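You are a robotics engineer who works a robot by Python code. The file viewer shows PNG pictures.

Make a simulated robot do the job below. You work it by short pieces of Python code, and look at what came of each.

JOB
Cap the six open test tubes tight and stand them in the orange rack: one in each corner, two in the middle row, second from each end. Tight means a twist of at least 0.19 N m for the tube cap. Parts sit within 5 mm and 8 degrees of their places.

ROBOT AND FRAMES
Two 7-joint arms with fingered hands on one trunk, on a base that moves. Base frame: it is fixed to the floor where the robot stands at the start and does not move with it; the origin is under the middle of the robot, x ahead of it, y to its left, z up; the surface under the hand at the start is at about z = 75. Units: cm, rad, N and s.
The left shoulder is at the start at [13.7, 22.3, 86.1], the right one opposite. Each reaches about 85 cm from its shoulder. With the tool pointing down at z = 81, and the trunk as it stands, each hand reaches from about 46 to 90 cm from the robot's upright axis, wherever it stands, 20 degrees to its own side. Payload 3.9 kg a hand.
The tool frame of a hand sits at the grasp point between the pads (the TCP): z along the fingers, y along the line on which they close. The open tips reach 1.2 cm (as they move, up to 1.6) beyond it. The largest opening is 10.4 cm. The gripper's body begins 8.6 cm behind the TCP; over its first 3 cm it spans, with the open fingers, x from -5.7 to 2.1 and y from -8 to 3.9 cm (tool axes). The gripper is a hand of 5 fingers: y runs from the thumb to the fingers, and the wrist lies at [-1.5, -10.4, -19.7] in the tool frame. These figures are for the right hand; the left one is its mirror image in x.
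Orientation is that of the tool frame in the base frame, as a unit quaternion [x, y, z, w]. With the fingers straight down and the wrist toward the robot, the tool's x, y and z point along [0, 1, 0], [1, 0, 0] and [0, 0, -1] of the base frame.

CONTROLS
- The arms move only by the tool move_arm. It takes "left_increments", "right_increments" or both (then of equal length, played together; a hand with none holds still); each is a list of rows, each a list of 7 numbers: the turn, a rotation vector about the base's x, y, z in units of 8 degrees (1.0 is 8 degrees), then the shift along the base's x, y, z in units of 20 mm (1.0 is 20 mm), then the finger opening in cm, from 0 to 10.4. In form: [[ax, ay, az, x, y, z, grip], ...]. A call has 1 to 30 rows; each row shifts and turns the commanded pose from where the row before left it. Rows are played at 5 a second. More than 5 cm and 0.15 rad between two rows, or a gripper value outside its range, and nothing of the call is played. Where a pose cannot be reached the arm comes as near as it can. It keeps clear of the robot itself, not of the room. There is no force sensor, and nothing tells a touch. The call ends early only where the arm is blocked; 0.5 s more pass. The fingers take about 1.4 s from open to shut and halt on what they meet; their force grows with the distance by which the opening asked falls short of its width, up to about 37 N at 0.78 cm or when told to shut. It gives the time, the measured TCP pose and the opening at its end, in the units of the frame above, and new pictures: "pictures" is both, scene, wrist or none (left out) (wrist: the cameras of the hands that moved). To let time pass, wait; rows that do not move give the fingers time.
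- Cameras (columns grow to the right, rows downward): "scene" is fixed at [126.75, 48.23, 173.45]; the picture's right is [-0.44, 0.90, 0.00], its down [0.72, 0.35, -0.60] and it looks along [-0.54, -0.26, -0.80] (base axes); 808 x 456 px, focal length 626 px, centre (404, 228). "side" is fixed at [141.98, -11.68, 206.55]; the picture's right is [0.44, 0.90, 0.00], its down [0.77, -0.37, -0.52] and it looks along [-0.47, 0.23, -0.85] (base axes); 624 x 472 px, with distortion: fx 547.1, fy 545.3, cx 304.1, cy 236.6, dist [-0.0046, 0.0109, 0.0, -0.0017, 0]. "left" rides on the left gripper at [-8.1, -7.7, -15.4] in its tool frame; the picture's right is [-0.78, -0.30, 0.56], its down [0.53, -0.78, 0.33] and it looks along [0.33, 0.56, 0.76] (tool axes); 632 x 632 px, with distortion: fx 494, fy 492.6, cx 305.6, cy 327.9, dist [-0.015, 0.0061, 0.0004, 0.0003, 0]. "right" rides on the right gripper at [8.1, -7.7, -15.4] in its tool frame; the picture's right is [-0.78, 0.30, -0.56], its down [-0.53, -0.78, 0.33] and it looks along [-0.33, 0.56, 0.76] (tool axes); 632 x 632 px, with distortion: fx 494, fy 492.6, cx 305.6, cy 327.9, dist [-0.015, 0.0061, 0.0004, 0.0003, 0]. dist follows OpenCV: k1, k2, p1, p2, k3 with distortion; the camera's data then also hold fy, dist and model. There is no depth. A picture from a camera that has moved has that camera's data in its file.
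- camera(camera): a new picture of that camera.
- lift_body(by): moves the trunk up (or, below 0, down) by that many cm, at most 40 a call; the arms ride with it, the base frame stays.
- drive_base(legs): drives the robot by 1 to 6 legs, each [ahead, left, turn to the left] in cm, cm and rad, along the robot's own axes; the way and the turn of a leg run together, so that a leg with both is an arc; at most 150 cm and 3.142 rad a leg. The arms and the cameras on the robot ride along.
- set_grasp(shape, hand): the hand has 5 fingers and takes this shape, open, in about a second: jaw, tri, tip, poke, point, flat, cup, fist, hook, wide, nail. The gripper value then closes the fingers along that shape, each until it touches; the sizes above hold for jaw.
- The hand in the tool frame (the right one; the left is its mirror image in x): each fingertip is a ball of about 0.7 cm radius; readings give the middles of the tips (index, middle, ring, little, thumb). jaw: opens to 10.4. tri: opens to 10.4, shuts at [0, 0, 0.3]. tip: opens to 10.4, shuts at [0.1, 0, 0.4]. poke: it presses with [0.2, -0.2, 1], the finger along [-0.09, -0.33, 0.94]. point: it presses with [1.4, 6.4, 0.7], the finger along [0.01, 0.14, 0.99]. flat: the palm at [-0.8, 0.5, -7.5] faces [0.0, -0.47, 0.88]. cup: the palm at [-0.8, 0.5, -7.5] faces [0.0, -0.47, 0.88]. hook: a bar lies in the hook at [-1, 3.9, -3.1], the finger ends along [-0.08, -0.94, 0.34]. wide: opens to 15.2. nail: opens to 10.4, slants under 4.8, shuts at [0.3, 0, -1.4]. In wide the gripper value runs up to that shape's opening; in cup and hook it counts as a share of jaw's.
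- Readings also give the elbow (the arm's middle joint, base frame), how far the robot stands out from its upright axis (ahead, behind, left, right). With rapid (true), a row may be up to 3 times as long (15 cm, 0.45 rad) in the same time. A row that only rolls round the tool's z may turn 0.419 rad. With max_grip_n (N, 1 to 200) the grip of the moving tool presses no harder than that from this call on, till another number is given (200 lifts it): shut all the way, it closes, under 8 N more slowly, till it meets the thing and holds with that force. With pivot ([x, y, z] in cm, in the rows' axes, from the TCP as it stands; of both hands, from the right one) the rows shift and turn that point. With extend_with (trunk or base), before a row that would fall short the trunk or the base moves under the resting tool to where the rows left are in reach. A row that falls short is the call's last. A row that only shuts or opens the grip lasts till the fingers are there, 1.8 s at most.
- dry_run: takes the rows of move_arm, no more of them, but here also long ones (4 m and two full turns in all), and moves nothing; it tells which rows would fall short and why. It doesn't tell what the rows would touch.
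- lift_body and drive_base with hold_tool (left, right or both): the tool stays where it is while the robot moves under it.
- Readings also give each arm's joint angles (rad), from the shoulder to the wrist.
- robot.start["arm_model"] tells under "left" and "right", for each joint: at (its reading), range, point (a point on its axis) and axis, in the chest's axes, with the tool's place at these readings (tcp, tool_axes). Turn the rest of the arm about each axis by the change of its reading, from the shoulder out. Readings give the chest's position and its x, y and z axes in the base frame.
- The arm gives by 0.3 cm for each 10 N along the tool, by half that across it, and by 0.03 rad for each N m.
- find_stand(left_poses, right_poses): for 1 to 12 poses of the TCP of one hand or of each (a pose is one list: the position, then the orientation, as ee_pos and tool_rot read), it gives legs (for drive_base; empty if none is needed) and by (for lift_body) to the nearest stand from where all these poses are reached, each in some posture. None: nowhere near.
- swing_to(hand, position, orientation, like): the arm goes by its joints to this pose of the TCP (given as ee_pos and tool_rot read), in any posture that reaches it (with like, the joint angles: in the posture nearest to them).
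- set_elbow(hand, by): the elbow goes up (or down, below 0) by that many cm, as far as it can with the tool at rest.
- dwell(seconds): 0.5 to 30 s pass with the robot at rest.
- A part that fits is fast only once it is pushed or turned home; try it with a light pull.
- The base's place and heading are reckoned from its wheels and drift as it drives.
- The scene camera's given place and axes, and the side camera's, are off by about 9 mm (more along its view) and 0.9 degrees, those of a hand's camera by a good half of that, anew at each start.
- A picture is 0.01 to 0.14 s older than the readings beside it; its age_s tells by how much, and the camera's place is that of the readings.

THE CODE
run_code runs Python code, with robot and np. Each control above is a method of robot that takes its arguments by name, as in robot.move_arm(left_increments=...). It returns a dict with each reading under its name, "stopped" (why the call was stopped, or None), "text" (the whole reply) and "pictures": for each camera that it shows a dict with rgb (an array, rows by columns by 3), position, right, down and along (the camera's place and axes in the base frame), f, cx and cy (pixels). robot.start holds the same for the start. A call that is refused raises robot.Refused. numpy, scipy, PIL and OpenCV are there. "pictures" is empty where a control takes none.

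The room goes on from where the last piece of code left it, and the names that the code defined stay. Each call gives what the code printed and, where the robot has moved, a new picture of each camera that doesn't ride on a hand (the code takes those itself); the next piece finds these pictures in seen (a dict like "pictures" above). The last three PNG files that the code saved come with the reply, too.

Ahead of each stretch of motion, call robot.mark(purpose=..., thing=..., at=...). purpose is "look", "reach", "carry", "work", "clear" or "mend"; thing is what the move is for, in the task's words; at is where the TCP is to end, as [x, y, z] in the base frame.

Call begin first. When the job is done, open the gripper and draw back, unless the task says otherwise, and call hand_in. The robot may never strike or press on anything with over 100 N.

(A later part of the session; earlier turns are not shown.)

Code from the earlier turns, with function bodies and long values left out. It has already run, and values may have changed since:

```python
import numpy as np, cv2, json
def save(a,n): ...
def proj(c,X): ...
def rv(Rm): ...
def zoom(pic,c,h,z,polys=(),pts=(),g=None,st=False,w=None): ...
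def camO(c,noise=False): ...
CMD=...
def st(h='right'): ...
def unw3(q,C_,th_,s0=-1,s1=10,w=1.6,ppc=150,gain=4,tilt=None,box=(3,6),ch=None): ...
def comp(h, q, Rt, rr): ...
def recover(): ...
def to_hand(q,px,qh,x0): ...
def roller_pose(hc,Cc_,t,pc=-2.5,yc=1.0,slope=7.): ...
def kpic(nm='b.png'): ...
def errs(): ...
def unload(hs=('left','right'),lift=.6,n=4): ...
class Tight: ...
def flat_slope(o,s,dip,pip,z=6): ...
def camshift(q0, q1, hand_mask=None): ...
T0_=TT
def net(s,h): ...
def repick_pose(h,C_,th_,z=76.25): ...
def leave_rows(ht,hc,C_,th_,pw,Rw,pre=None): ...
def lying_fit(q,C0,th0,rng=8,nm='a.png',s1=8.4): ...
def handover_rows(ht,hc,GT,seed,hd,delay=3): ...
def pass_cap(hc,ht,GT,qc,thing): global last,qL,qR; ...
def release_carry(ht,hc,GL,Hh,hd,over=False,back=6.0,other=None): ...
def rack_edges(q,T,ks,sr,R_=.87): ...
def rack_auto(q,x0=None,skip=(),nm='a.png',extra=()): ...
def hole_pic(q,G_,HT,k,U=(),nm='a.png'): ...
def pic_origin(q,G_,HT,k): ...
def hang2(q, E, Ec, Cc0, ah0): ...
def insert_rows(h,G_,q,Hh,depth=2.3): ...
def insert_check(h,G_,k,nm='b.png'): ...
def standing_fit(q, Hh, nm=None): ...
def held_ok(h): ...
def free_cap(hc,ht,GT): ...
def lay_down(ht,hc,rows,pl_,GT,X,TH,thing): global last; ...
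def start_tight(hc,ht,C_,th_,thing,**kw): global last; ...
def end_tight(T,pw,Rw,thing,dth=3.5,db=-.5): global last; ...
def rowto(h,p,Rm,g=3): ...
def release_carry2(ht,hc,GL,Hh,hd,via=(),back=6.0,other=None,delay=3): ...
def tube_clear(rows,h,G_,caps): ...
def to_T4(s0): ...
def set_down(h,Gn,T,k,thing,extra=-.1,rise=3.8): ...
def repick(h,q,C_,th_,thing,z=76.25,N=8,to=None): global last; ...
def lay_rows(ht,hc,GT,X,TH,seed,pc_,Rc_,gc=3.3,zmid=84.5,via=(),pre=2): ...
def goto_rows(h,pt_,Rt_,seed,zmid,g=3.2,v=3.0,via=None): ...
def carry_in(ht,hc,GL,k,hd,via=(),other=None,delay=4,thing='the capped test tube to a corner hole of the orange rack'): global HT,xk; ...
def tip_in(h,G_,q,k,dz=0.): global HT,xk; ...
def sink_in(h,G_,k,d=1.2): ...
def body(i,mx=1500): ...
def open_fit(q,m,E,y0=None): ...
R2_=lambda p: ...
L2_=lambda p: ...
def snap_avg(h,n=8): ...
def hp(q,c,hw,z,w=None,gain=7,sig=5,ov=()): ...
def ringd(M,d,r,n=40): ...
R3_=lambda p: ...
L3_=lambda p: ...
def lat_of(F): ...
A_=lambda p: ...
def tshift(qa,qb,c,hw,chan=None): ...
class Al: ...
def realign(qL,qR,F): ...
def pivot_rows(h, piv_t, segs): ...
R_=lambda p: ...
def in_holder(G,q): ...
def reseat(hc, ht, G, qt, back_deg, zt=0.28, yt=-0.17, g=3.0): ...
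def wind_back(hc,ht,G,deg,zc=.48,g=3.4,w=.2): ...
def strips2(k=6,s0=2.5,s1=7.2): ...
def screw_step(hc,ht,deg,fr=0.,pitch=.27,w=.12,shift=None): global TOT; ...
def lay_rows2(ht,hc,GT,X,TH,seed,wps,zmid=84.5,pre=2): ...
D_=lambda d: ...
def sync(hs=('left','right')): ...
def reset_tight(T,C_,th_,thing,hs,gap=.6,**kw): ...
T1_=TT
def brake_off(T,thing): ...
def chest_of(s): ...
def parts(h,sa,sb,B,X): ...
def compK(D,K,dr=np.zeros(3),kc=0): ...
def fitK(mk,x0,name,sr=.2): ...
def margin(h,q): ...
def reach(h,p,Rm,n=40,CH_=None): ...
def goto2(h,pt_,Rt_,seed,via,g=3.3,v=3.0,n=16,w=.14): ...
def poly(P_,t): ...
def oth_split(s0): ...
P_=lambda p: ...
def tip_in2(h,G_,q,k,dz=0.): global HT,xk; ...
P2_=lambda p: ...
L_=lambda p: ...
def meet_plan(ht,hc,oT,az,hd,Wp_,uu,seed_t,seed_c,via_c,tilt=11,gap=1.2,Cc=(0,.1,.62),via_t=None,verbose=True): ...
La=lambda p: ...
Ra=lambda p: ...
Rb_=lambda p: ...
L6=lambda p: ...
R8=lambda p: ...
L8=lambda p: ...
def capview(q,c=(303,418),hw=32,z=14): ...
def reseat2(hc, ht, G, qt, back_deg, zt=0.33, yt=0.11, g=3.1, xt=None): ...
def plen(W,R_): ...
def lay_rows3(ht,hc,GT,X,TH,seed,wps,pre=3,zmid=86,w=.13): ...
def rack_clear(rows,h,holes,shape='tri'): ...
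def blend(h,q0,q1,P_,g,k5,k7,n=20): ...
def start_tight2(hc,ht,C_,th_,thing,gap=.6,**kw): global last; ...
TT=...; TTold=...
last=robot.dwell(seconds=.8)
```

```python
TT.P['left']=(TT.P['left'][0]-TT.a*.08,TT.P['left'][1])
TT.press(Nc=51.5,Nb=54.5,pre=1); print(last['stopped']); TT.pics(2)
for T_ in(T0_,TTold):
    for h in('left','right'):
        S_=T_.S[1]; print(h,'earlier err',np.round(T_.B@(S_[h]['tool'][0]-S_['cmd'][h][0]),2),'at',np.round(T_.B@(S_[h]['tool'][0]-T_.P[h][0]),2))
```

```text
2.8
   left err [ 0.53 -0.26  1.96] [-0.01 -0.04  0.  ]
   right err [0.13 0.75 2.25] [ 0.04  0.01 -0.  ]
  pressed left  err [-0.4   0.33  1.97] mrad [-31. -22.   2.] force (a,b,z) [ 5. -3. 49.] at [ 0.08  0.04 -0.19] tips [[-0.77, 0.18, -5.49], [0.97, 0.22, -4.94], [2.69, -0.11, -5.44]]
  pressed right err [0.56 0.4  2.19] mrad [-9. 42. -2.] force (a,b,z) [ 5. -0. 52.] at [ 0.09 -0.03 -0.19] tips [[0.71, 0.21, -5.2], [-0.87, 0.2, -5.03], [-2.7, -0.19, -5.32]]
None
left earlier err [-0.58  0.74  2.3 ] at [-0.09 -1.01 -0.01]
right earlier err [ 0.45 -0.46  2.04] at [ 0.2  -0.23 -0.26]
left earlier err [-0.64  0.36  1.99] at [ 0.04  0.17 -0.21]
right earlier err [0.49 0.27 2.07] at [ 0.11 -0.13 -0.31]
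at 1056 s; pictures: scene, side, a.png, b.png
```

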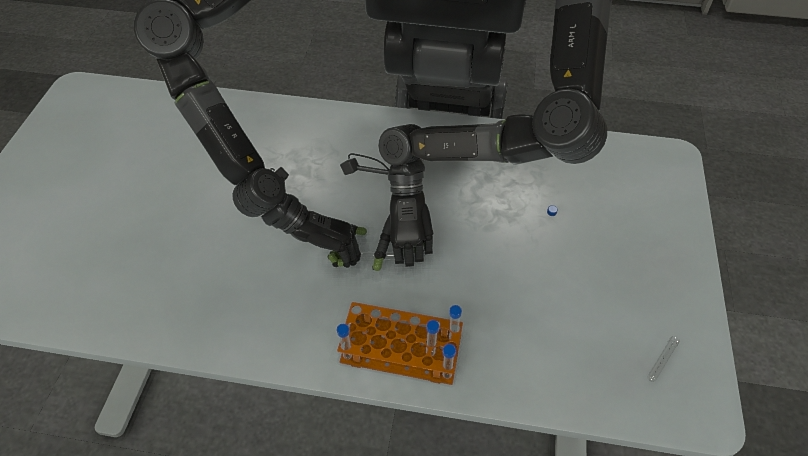

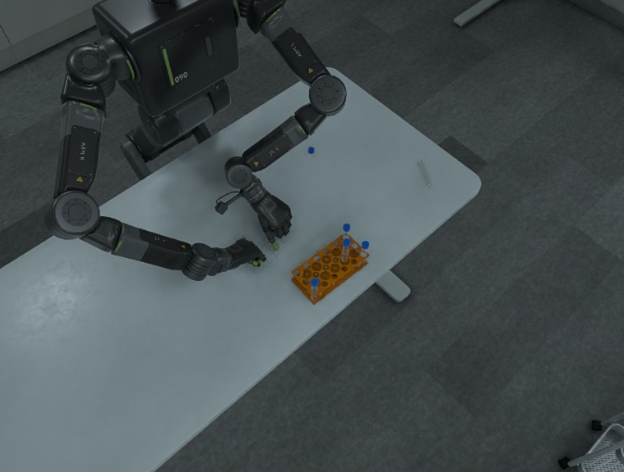

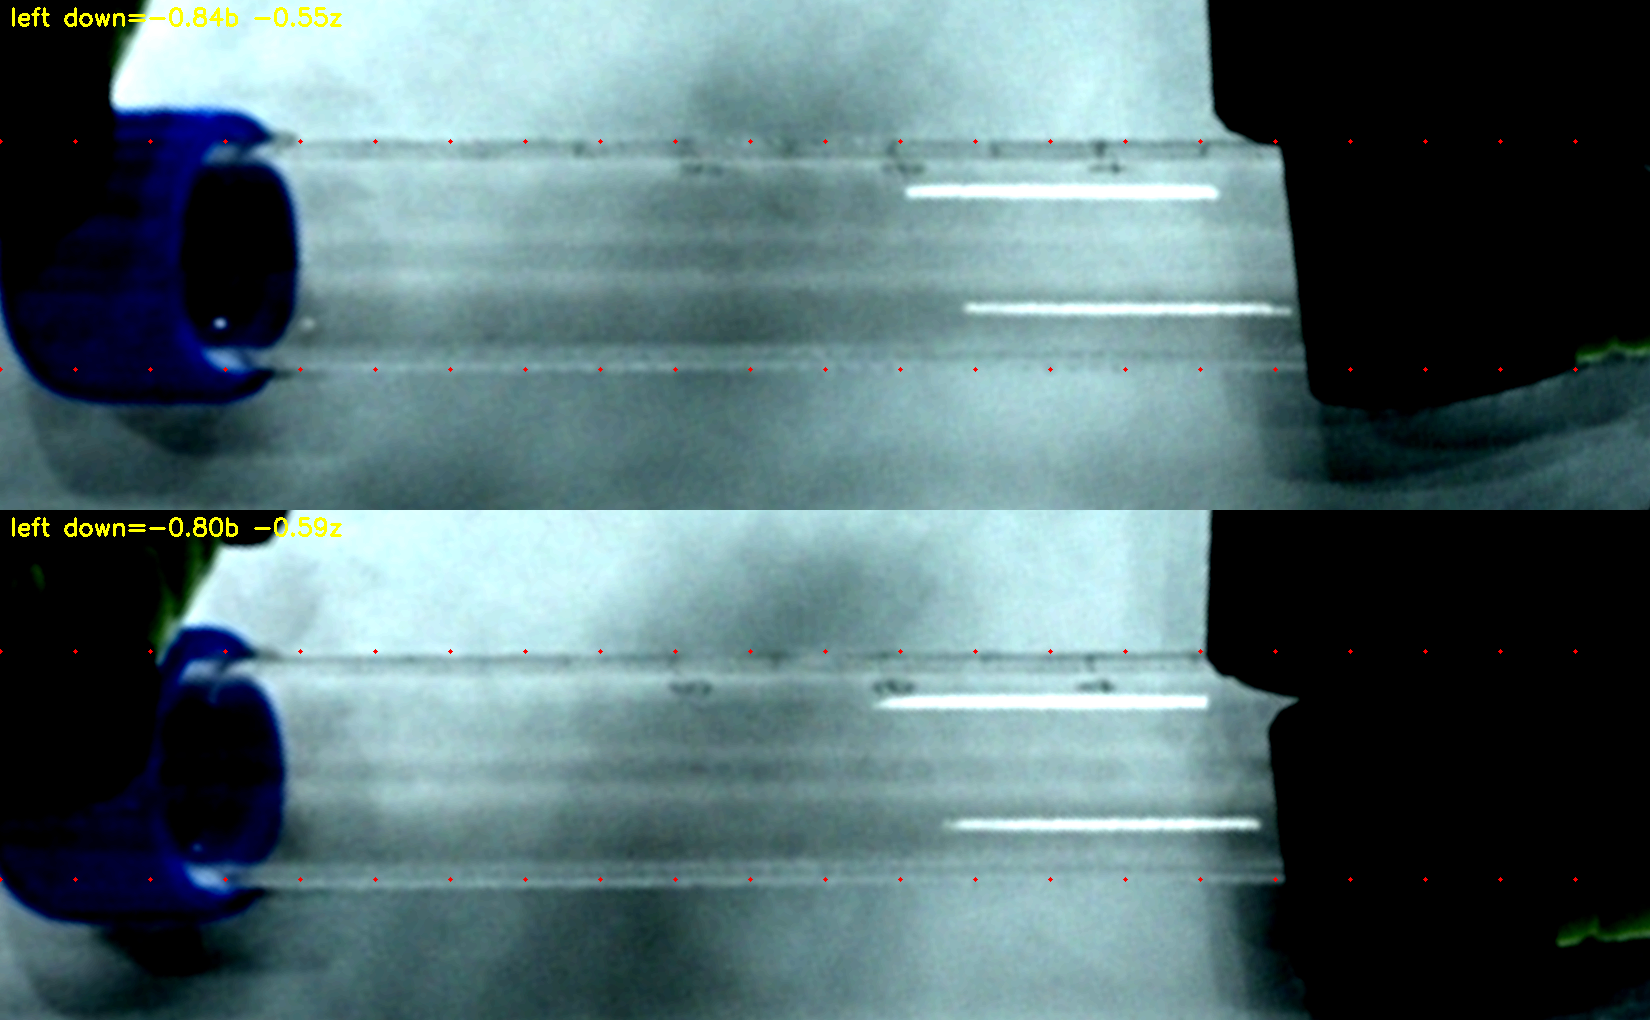

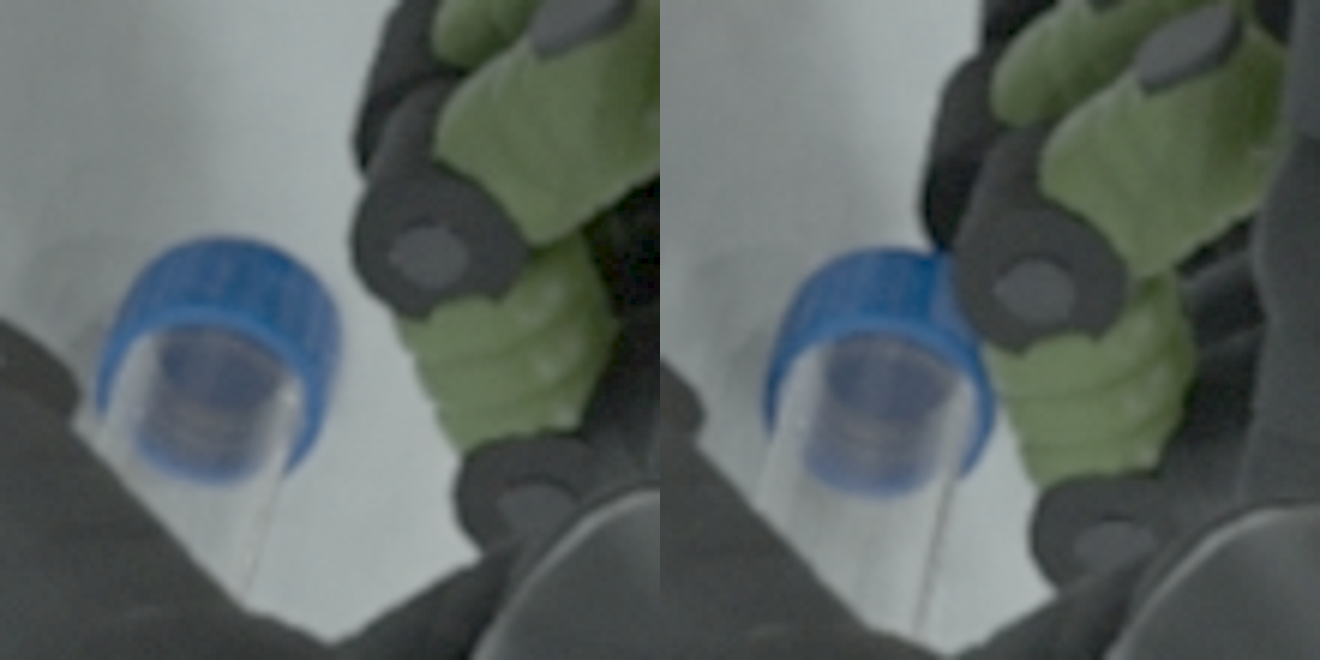

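```python
TT.roll(Fb=18,db=.15,dc=1.05,ub=-.06,uc=-.05); print(last['stopped']); TT.pics(2)
```

```text
right err [-0.55  0.59  2.14] [0.05 0.01 0.01]
   left err [0.94 0.18 2.12] [-0.01 -0.05  0.01]
  rolled left  err [-0.25  0.95  2.27] mrad [-47. -27.  11.] force (a,b,z) [ 7.  9. 57.] at [ 0.02 -1.04 -0.03] tips [[-0.68, 0.17, -5.08], [0.97, 0.22, -4.94], [2.69, -0.11, -5.44]]
  rolled right err [ 0.82 -0.26  2.13] mrad [-12.  48.  14.] force (a,b,z) [  8. -16.  51.] at [ 0.33 -0.16 -0.31] tips [[0.67, 0.04, -5.24], [-0.97, 0.16, -5.03], [-2.7, -0.19, -5.32]]
None
at 1059 s; pictures: scene, side, a.png, b.png
```

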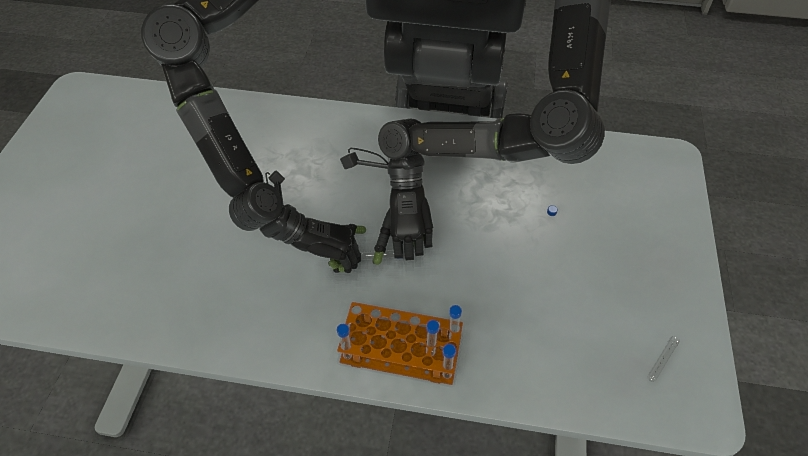

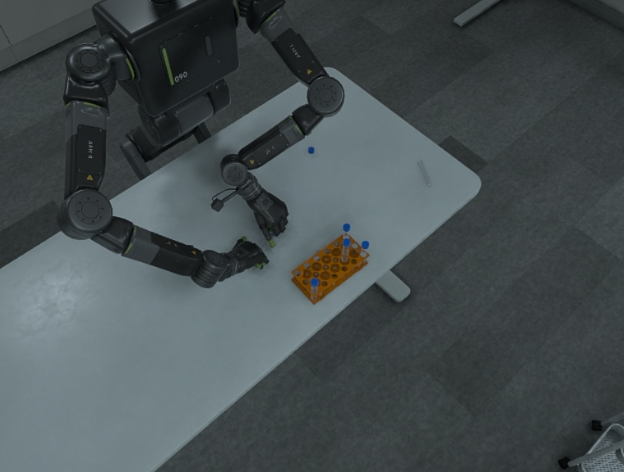

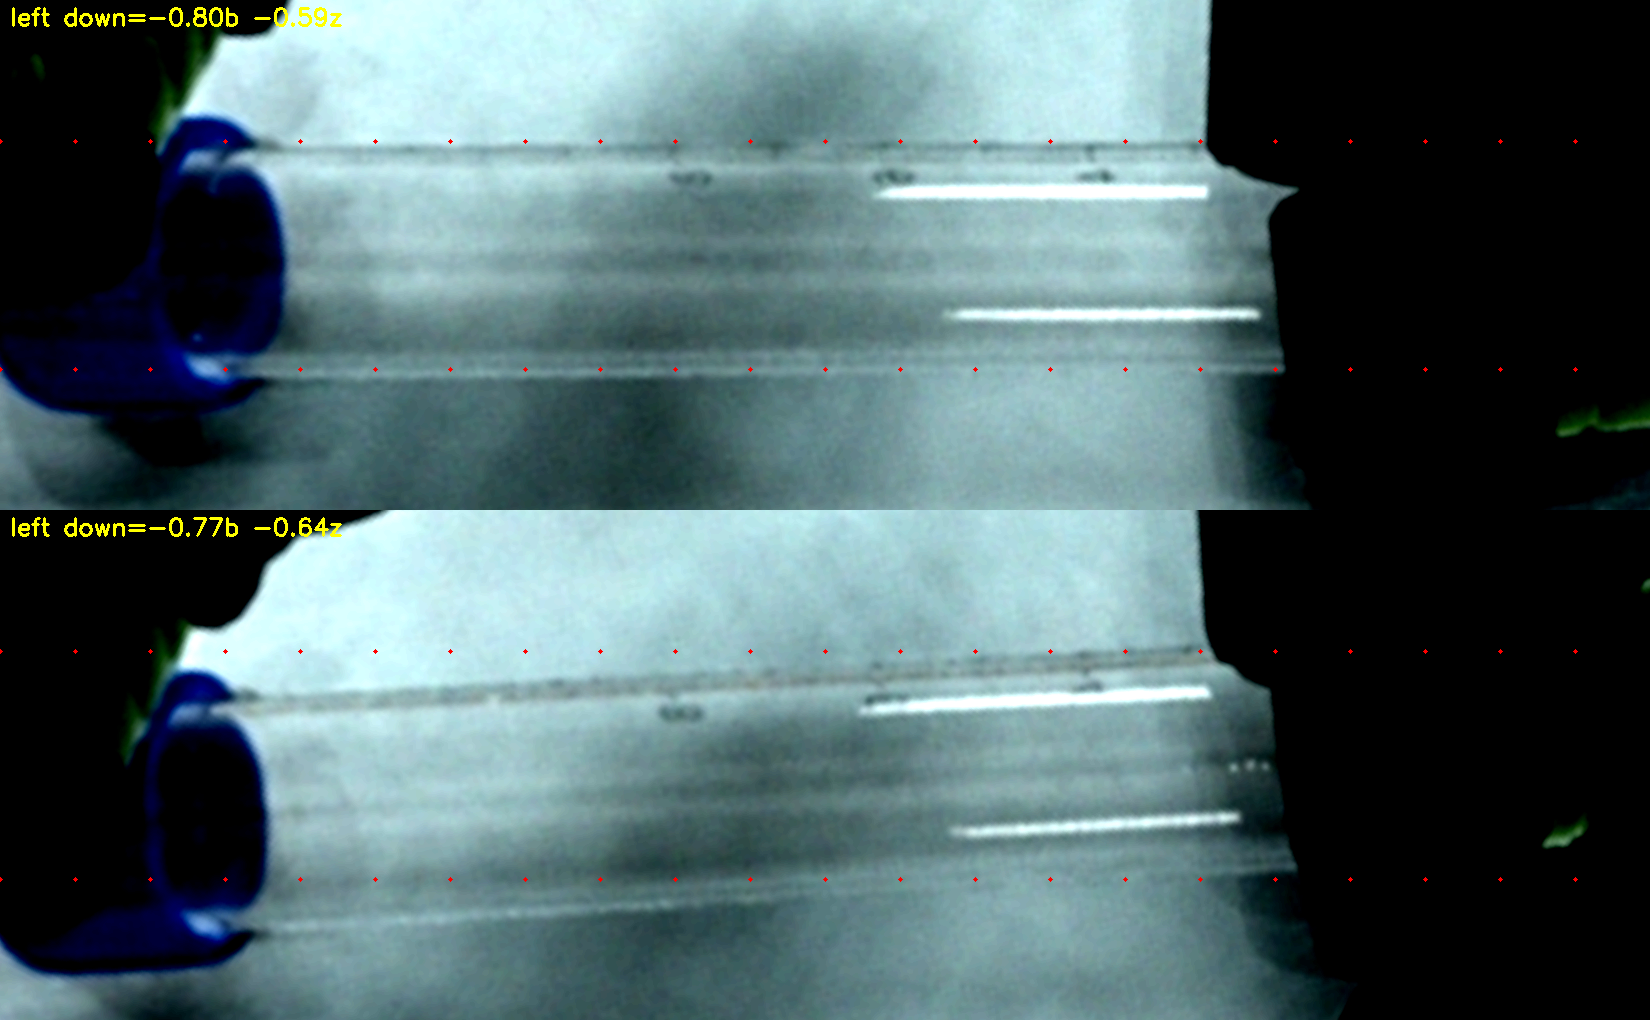

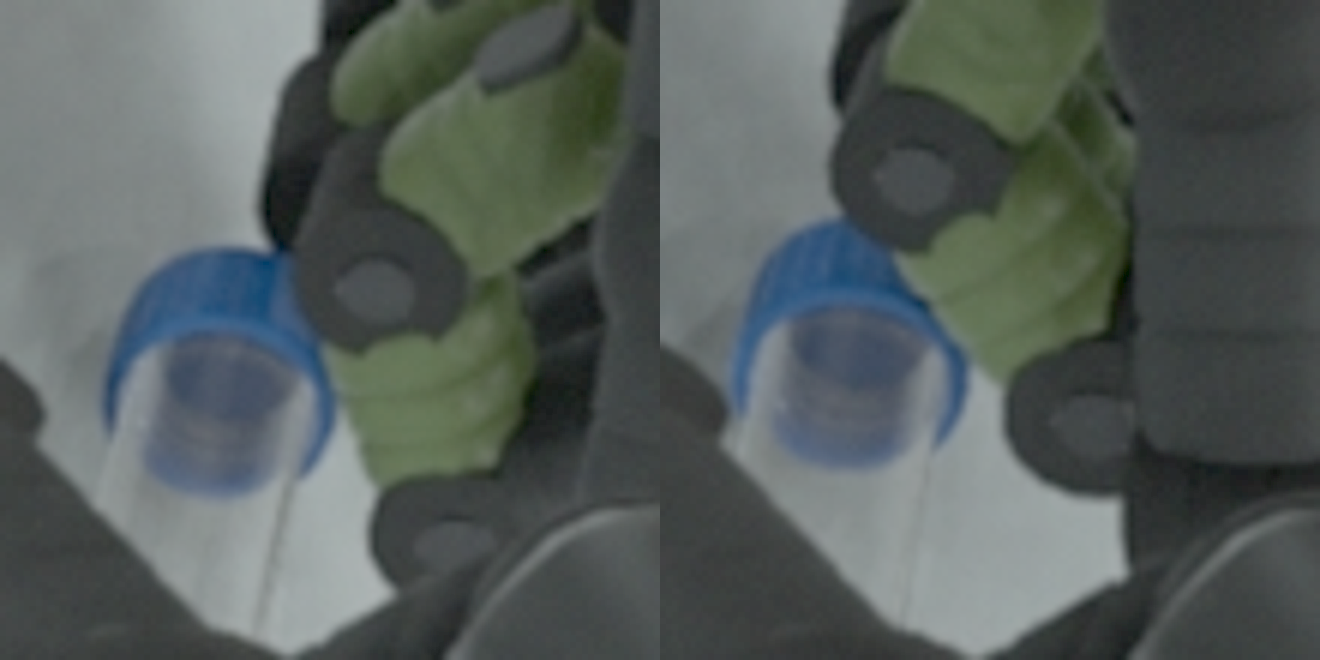

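```python
TT.roll(Fb=3,Fc=6,db=.15,dc=1.0,turn=3,uc=.2,ub=-.03); print(last['stopped']); TT.pics(2)
```

```text
right err [-0.41  0.5   2.09] [0.05 0.01 0.02]
   left err [0.98 0.04 1.96] [-0.   -0.05  0.01]
  rolled left  err [-0.31  1.    2.06] mrad [-43. -24.  10.] force (a,b,z) [ 5. 13. 52.] at [-0.11 -2.25 -0.08] tips [[-0.68, 0.17, -5.08], [0.97, 0.22, -4.94], [2.69, -0.11, -5.44]]
  rolled right err [ 0.65 -0.2   2.14] mrad [-13.  50.  16.] force (a,b,z) [  4. -14.  51.] at [ 0.16  0.07 -0.34] tips [[0.7, 0.26, -5.06], [-1.05, 0.08, -4.97], [-2.7, -0.19, -5.32]]
None
at 1061 s; pictures: scene, side, a.png, b.png
```

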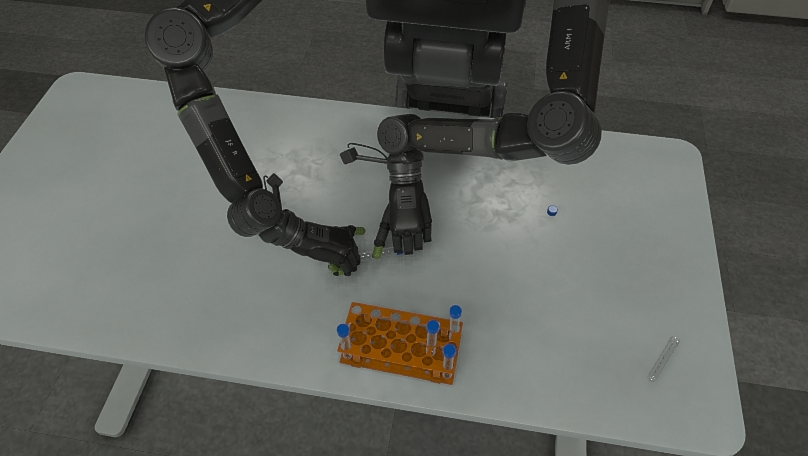

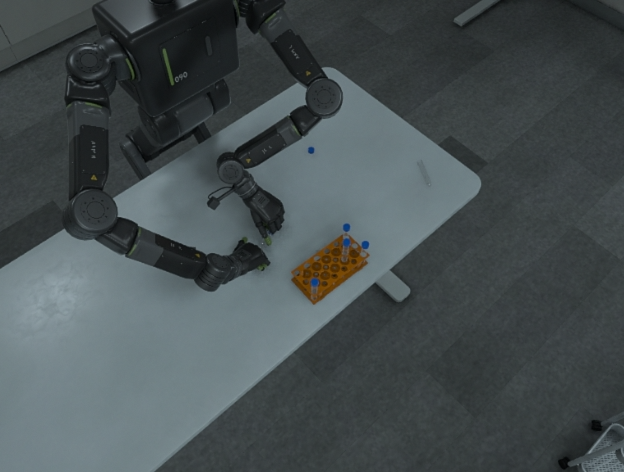

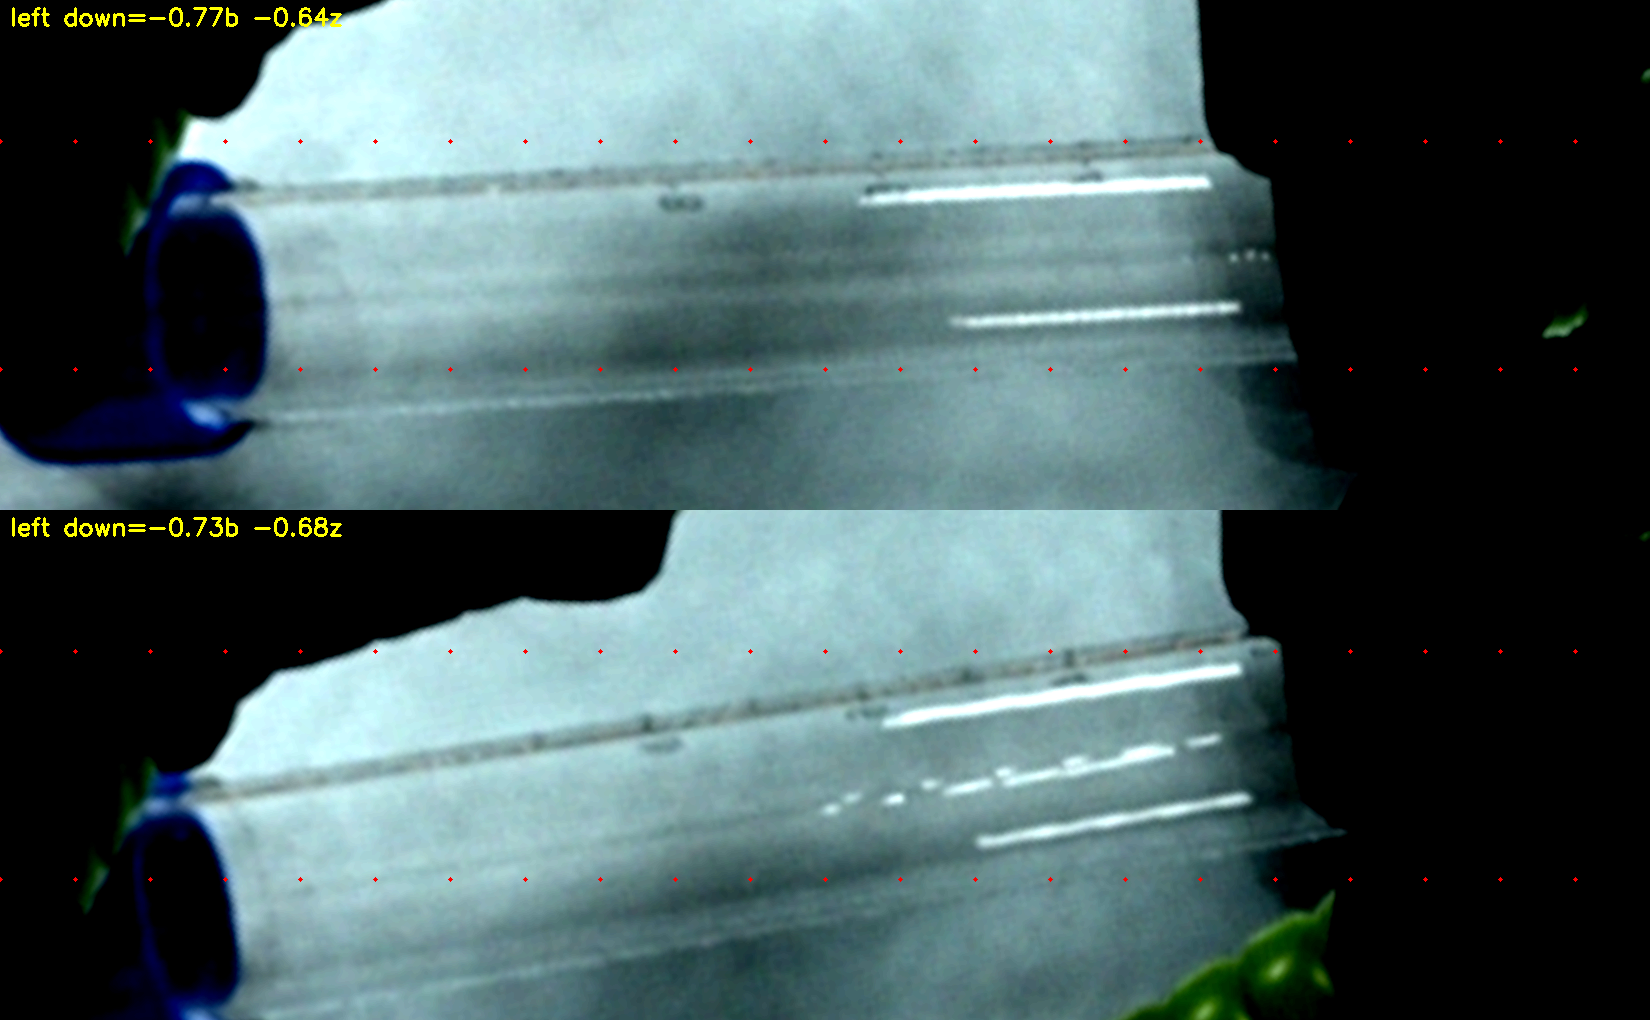

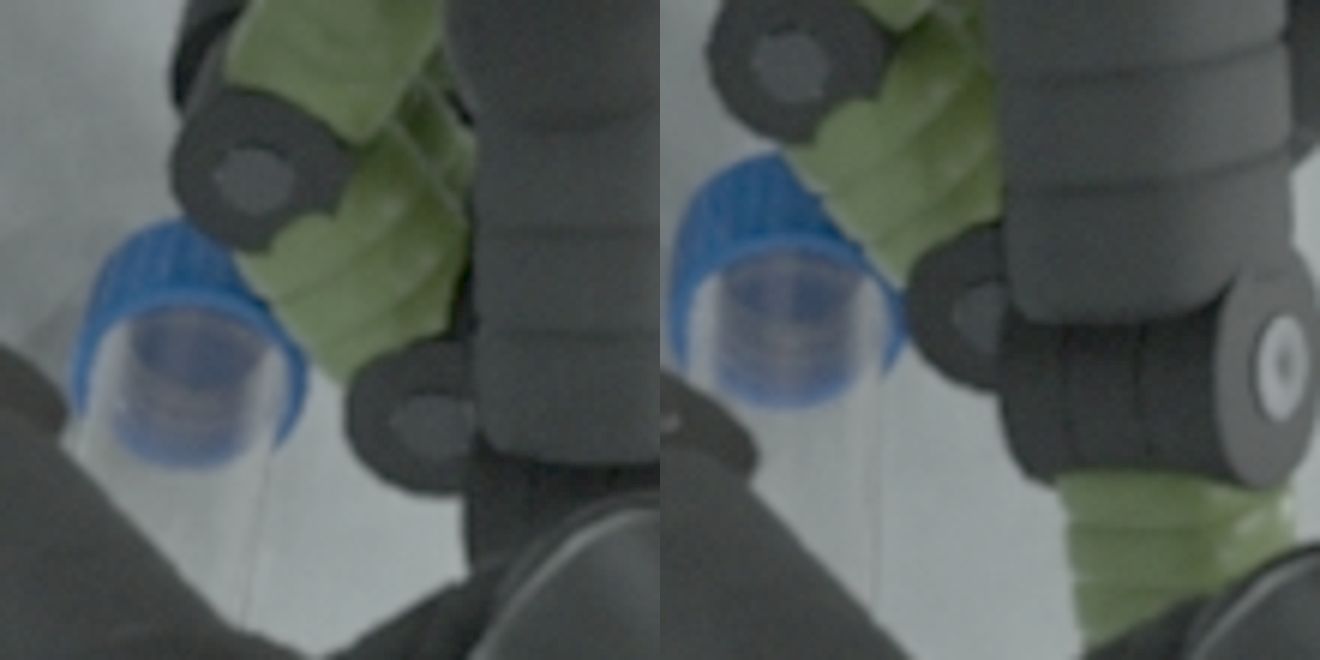

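```python
def hist(T_,nm_):
    for k,S_ in enumerate(T_.S):
        o=[]
        for h in('left','right'):
            q=S_[h]; p,Rm=q['tool']; pc_,Rc_=S_['cmd'][h]; e=p-pc_; w=rv(Rm@Rc_.T); X=T_.X[h].copy()
            if h=='left': X=X+T_.b*(T_.b@(p-T_.P[h][0]))*.5
            r_=X-p; C_=comp(h,q['state'][h+'_joint angles'],Rm,r_); D=np.array([-(e_[:3]/10+np.cross(e_[3:]/1e3,r_)) for e_ in (C_@T_.B.T).T]).T
            F_=np.linalg.solve(-D,e+np.cross(w,r_)); o.append('%s F%s e%s w%s at b %.2f'%(h[0],np.round(F_),np.round(T_.B@e,2),np.round(T_.B@w*1e3),T_.b@(p-T_.P[h][0])))
        print(nm_,k,' | '.join(o))
for nm_,T_ in(('T4',T0_),('T0a',T1_),('T0b',TTold),('T2',TT)): hist(T_,nm_)
C2,t2=lying_fit(TT.q['left'],TT.C-TT.b*1.15+TT.a*.15,TT.th+np.radians(8),rng=4,s1=6.5,nm='c.png'); print(TT.B@(C2-TT.C),np.degrees(t2-TT.th))
save(np.vstack([unw3(T1_.S[k]['left'],T1_.C,T1_.th,gain=4,w=1.7)[60:] for k in(1,2,3)]),'b.png')
```

```text
T4 0 l F[-2.  1. 47.] e[-0.79  0.14  2.05] w[-20. -25.  -4.] at b 0.05 | r F[ 5. -4. 49.] e[0.37 0.19 2.06] w[-2. 24. -7.] at b -0.06
T4 1 l F[ 1. 12. 54.] e[-0.58  0.74  2.3 ] w[-32. -28.   8.] at b -1.01 | r F[  7. -25.  52.] e[ 0.45 -0.46  2.04] w[-6. 37. 15.] at b -0.23
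T4 2 l F[ 2. -0. 51.] e[-0.69  0.15  2.17] w[-35. -32.   2.] at b -1.61 | r F[-0.  4. -2.] e[-0.04  0.11 -0.03] w[  4. -15.  -2.] at b -0.12
T0a 0 l F[2. 2. 5.] e[0.1  0.16 0.22] w[ 2.  0. -2.] at b 0.16 | r F[1. 2. 2.] e[0.04 0.09 0.08] w[ 1.  4. -1.] at b 0.09
T0a 1 l F[ 1.  3. 47.] e[-0.54  0.49  1.99] w[-29. -24.  -1.] at b 0.14 | r F[ 6. -0. 50.] e[0.54 0.26 2.08] w[-7. 45.  4.] at b 0.01
T0a 2 l F[ 3. 10. 52.] e[-0.46  0.84  2.26] w[-40. -24.  13.] at b -1.22 | r F[  7. -22.  52.] e[ 0.67 -0.41  2.06] w[-11.  48.  18.] at b -0.22
T0a 3 l F[ 0. 13. 49.] e[-0.52  0.93  2.19] w[-47. -22.  12.] at b -2.39 | r F[  4. -23.  50.] e[ 0.51 -0.41  1.94] w[-9. 49. 22.] at b -0.06
T0a 4 l F[ 1.  3. 49.] e[-0.63  0.49  2.11] w[-51. -26.   8.] at b -2.83 | r F[ 0. -2.  1.] e[ 0.03 -0.04  0.01] w[-1.  3.  7.] at b -0.10
T0b 0 l F[-1.  2.  3.] e[-0.06  0.08  0.16] w[ 3.  3. -0.] at b 0.08 | r F[ 1.  2. -0.] e[0.05 0.09 0.01] w[-1. -1.  0.] at b 0.09
T0b 1 l F[-1.  4. 47.] e[-0.64  0.36  1.99] w[-25. -21.   0.] at b 0.17 | r F[ 6. -2. 50.] e[0.49 0.27 2.07] w[-6. 40. -3.] at b -0.13
T0b 2 l F[ 2. 14. 52.] e[-0.47  0.9   2.22] w[-35. -26.  10.] at b -1.06 | r F[  6. -24.  55.] e[ 0.5  -0.39  2.15] w[-14.  49.  16.] at b -0.29
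T0b 3 l F[ 6.  2. 53.] e[-0.42  0.39  2.19] w[-39. -29.   4.] at b -1.57 | r F[ 2. -0.  1.] e[0.11 0.02 0.02] w[-2.  2.  2.] at b -0.27
T2 0 l F[ 3. -1. -1.] e[ 0.15 -0.02 -0.06] w[ 2.  0. -0.] at b 0.00 | r F[ 2.  1. -4.] e[ 0.1   0.02 -0.18] w[ 0.  1. -2.] at b -0.04
T2 1 l F[ 4. -2. 48.] e[-0.4   0.33  1.97] w[-31. -22.   2.] at b 0.04 | r F[ 6. -0. 52.] e[0.56 0.4  2.19] w[-9. 42. -2.] at b -0.03
T2 2 l F[ 6. 11. 54.] e[-0.25  0.95  2.27] w[-47. -27.  11.] at b -1.04 | r F[  9. -20.  53.] e[ 0.82 -0.26  2.13] w[-12.  48.  14.] at b -0.16
T2 3 l F[ 3. 15. 48.] e[-0.31  1.    2.06] w[-43. -24.  10.] at b -2.25 | r F[  5. -19.  52.] e[ 0.65 -0.2   2.14] w[-13.  50.  16.] at b 0.07
cap [65.62 17.35 76.09] th 127.0
[-0.12 -1.36 -0.  ] 12.000000000000018
at 1061 s; pictures: c.png, b.png
```

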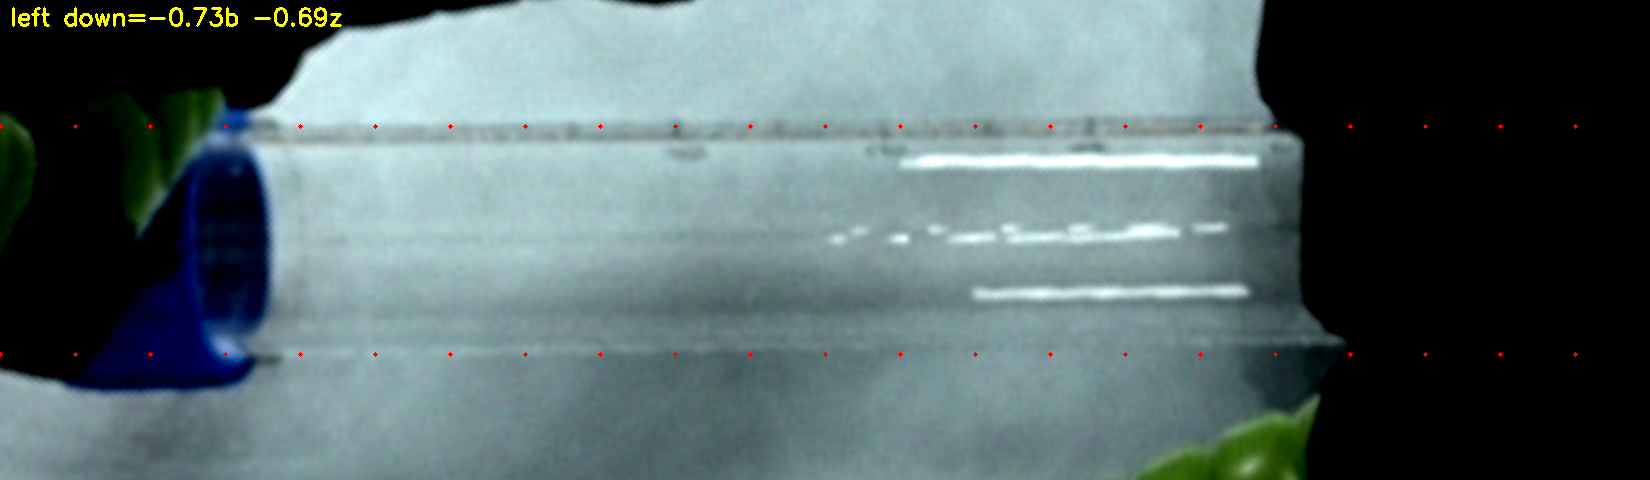

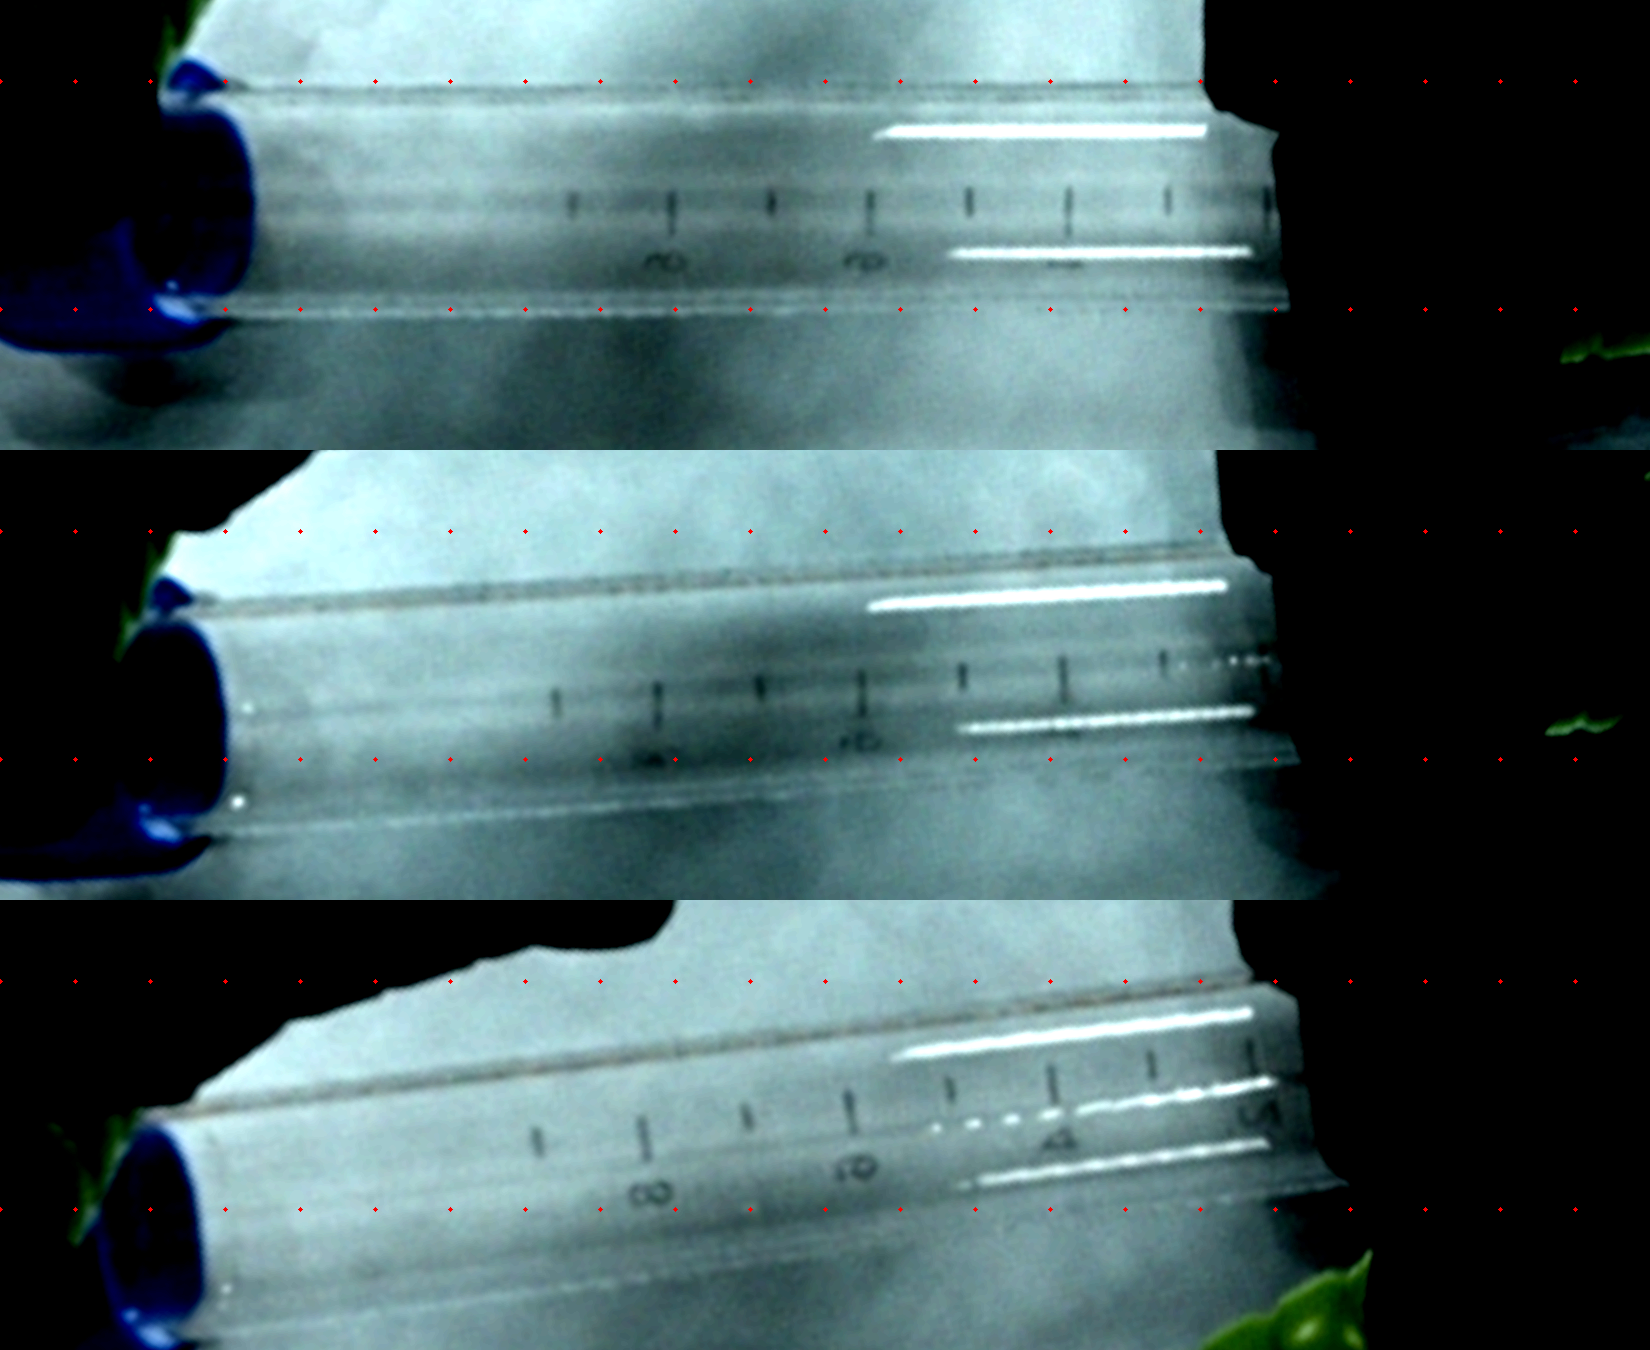

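```python
brake_off(TT,'fifth tube'); hist(TT,'T2')
C2,t2=lying_fit(TT.q['left'],TT.C-TT.b*1.6,TT.th+np.radians(12),rng=4,s1=6.5,nm='c.png'); print(TT.B@(C2-TT.C),np.degrees(t2-TT.th))
```

```text
   right err [-0.05  0.08 -0.13] [ 0. -0.  0.]
  brake off left  err [-0.41  0.57  2.02] mrad [-48. -24.   4.] force (a,b,z) [ 6.  2. 53.] at [-0.21 -2.67 -0.12] tips [[-0.68, 0.13, -5.29], [0.97, 0.22, -4.94], [2.69, -0.11, -5.44]]
  brake off right err [ 0.09 -0.   -0.12] mrad [-2.  1.  2.] force (a,b,z) [ 2.  0. -3.] at [0.25 0.07 0.19] tips [[0.74, 0.14, -5.23], [-1.0, 0.07, -4.88], [-2.7, -0.19, -5.32]]
143 features, resid 0.38 sd [0.43 0.52 0.17 0.14 0.18 0.07]
roller moved (a,b,z) [-0.04 -0.07 -0.07] force change [-0.94 -1.15 -1.81]
cap hand give mm [-0.6 -5.2  0.1] mrad [-6.5 -0.5 -6.9] | N by pose [  1.6 -13.4   1.9] 10 both [ 0.7 -9.4  0.7] twist -0.182 Nm
T2 0 l F[ 3. -1. -1.] e[ 0.15 -0.02 -0.06] w[ 2.  0. -0.] at b 0.00 | r F[ 2.  1. -4.] e[ 0.1   0.02 -0.18] w[ 0.  1. -2.] at b -0.04
T2 1 l F[ 4. -2. 48.] e[-0.4   0.33  1.97] w[-31. -22.   2.] at b 0.04 | r F[ 6. -0. 52.] e[0.56 0.4  2.19] w[-9. 42. -2.] at b -0.03
T2 2 l F[ 6. 11. 54.] e[-0.25  0.95  2.27] w[-47. -27.  11.] at b -1.04 | r F[  9. -20.  53.] e[ 0.82 -0.26  2.13] w[-12.  48.  14.] at b -0.16
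T2 3 l F[ 3. 15. 48.] e[-0.31  1.    2.06] w[-43. -24.  10.] at b -2.25 | r F[  5. -19.  52.] e[ 0.65 -0.2   2.14] w[-13.  50.  16.] at b 0.07
T2 4 l F[ 3.  5. 48.] e[-0.41  0.57  2.02] w[-48. -24.   4.] at b -2.67 | r F[ 2.  0. -3.] e[ 0.09 -0.   -0.12] w[-2.  1.  2.] at b 0.07
cap [65.41 17.17 76.09] th 129.6
[-0.19 -1.62 -0.  ] 14.600000000000009
at 1063 s; pictures: scene, side, a.png, b.png, c.png
```

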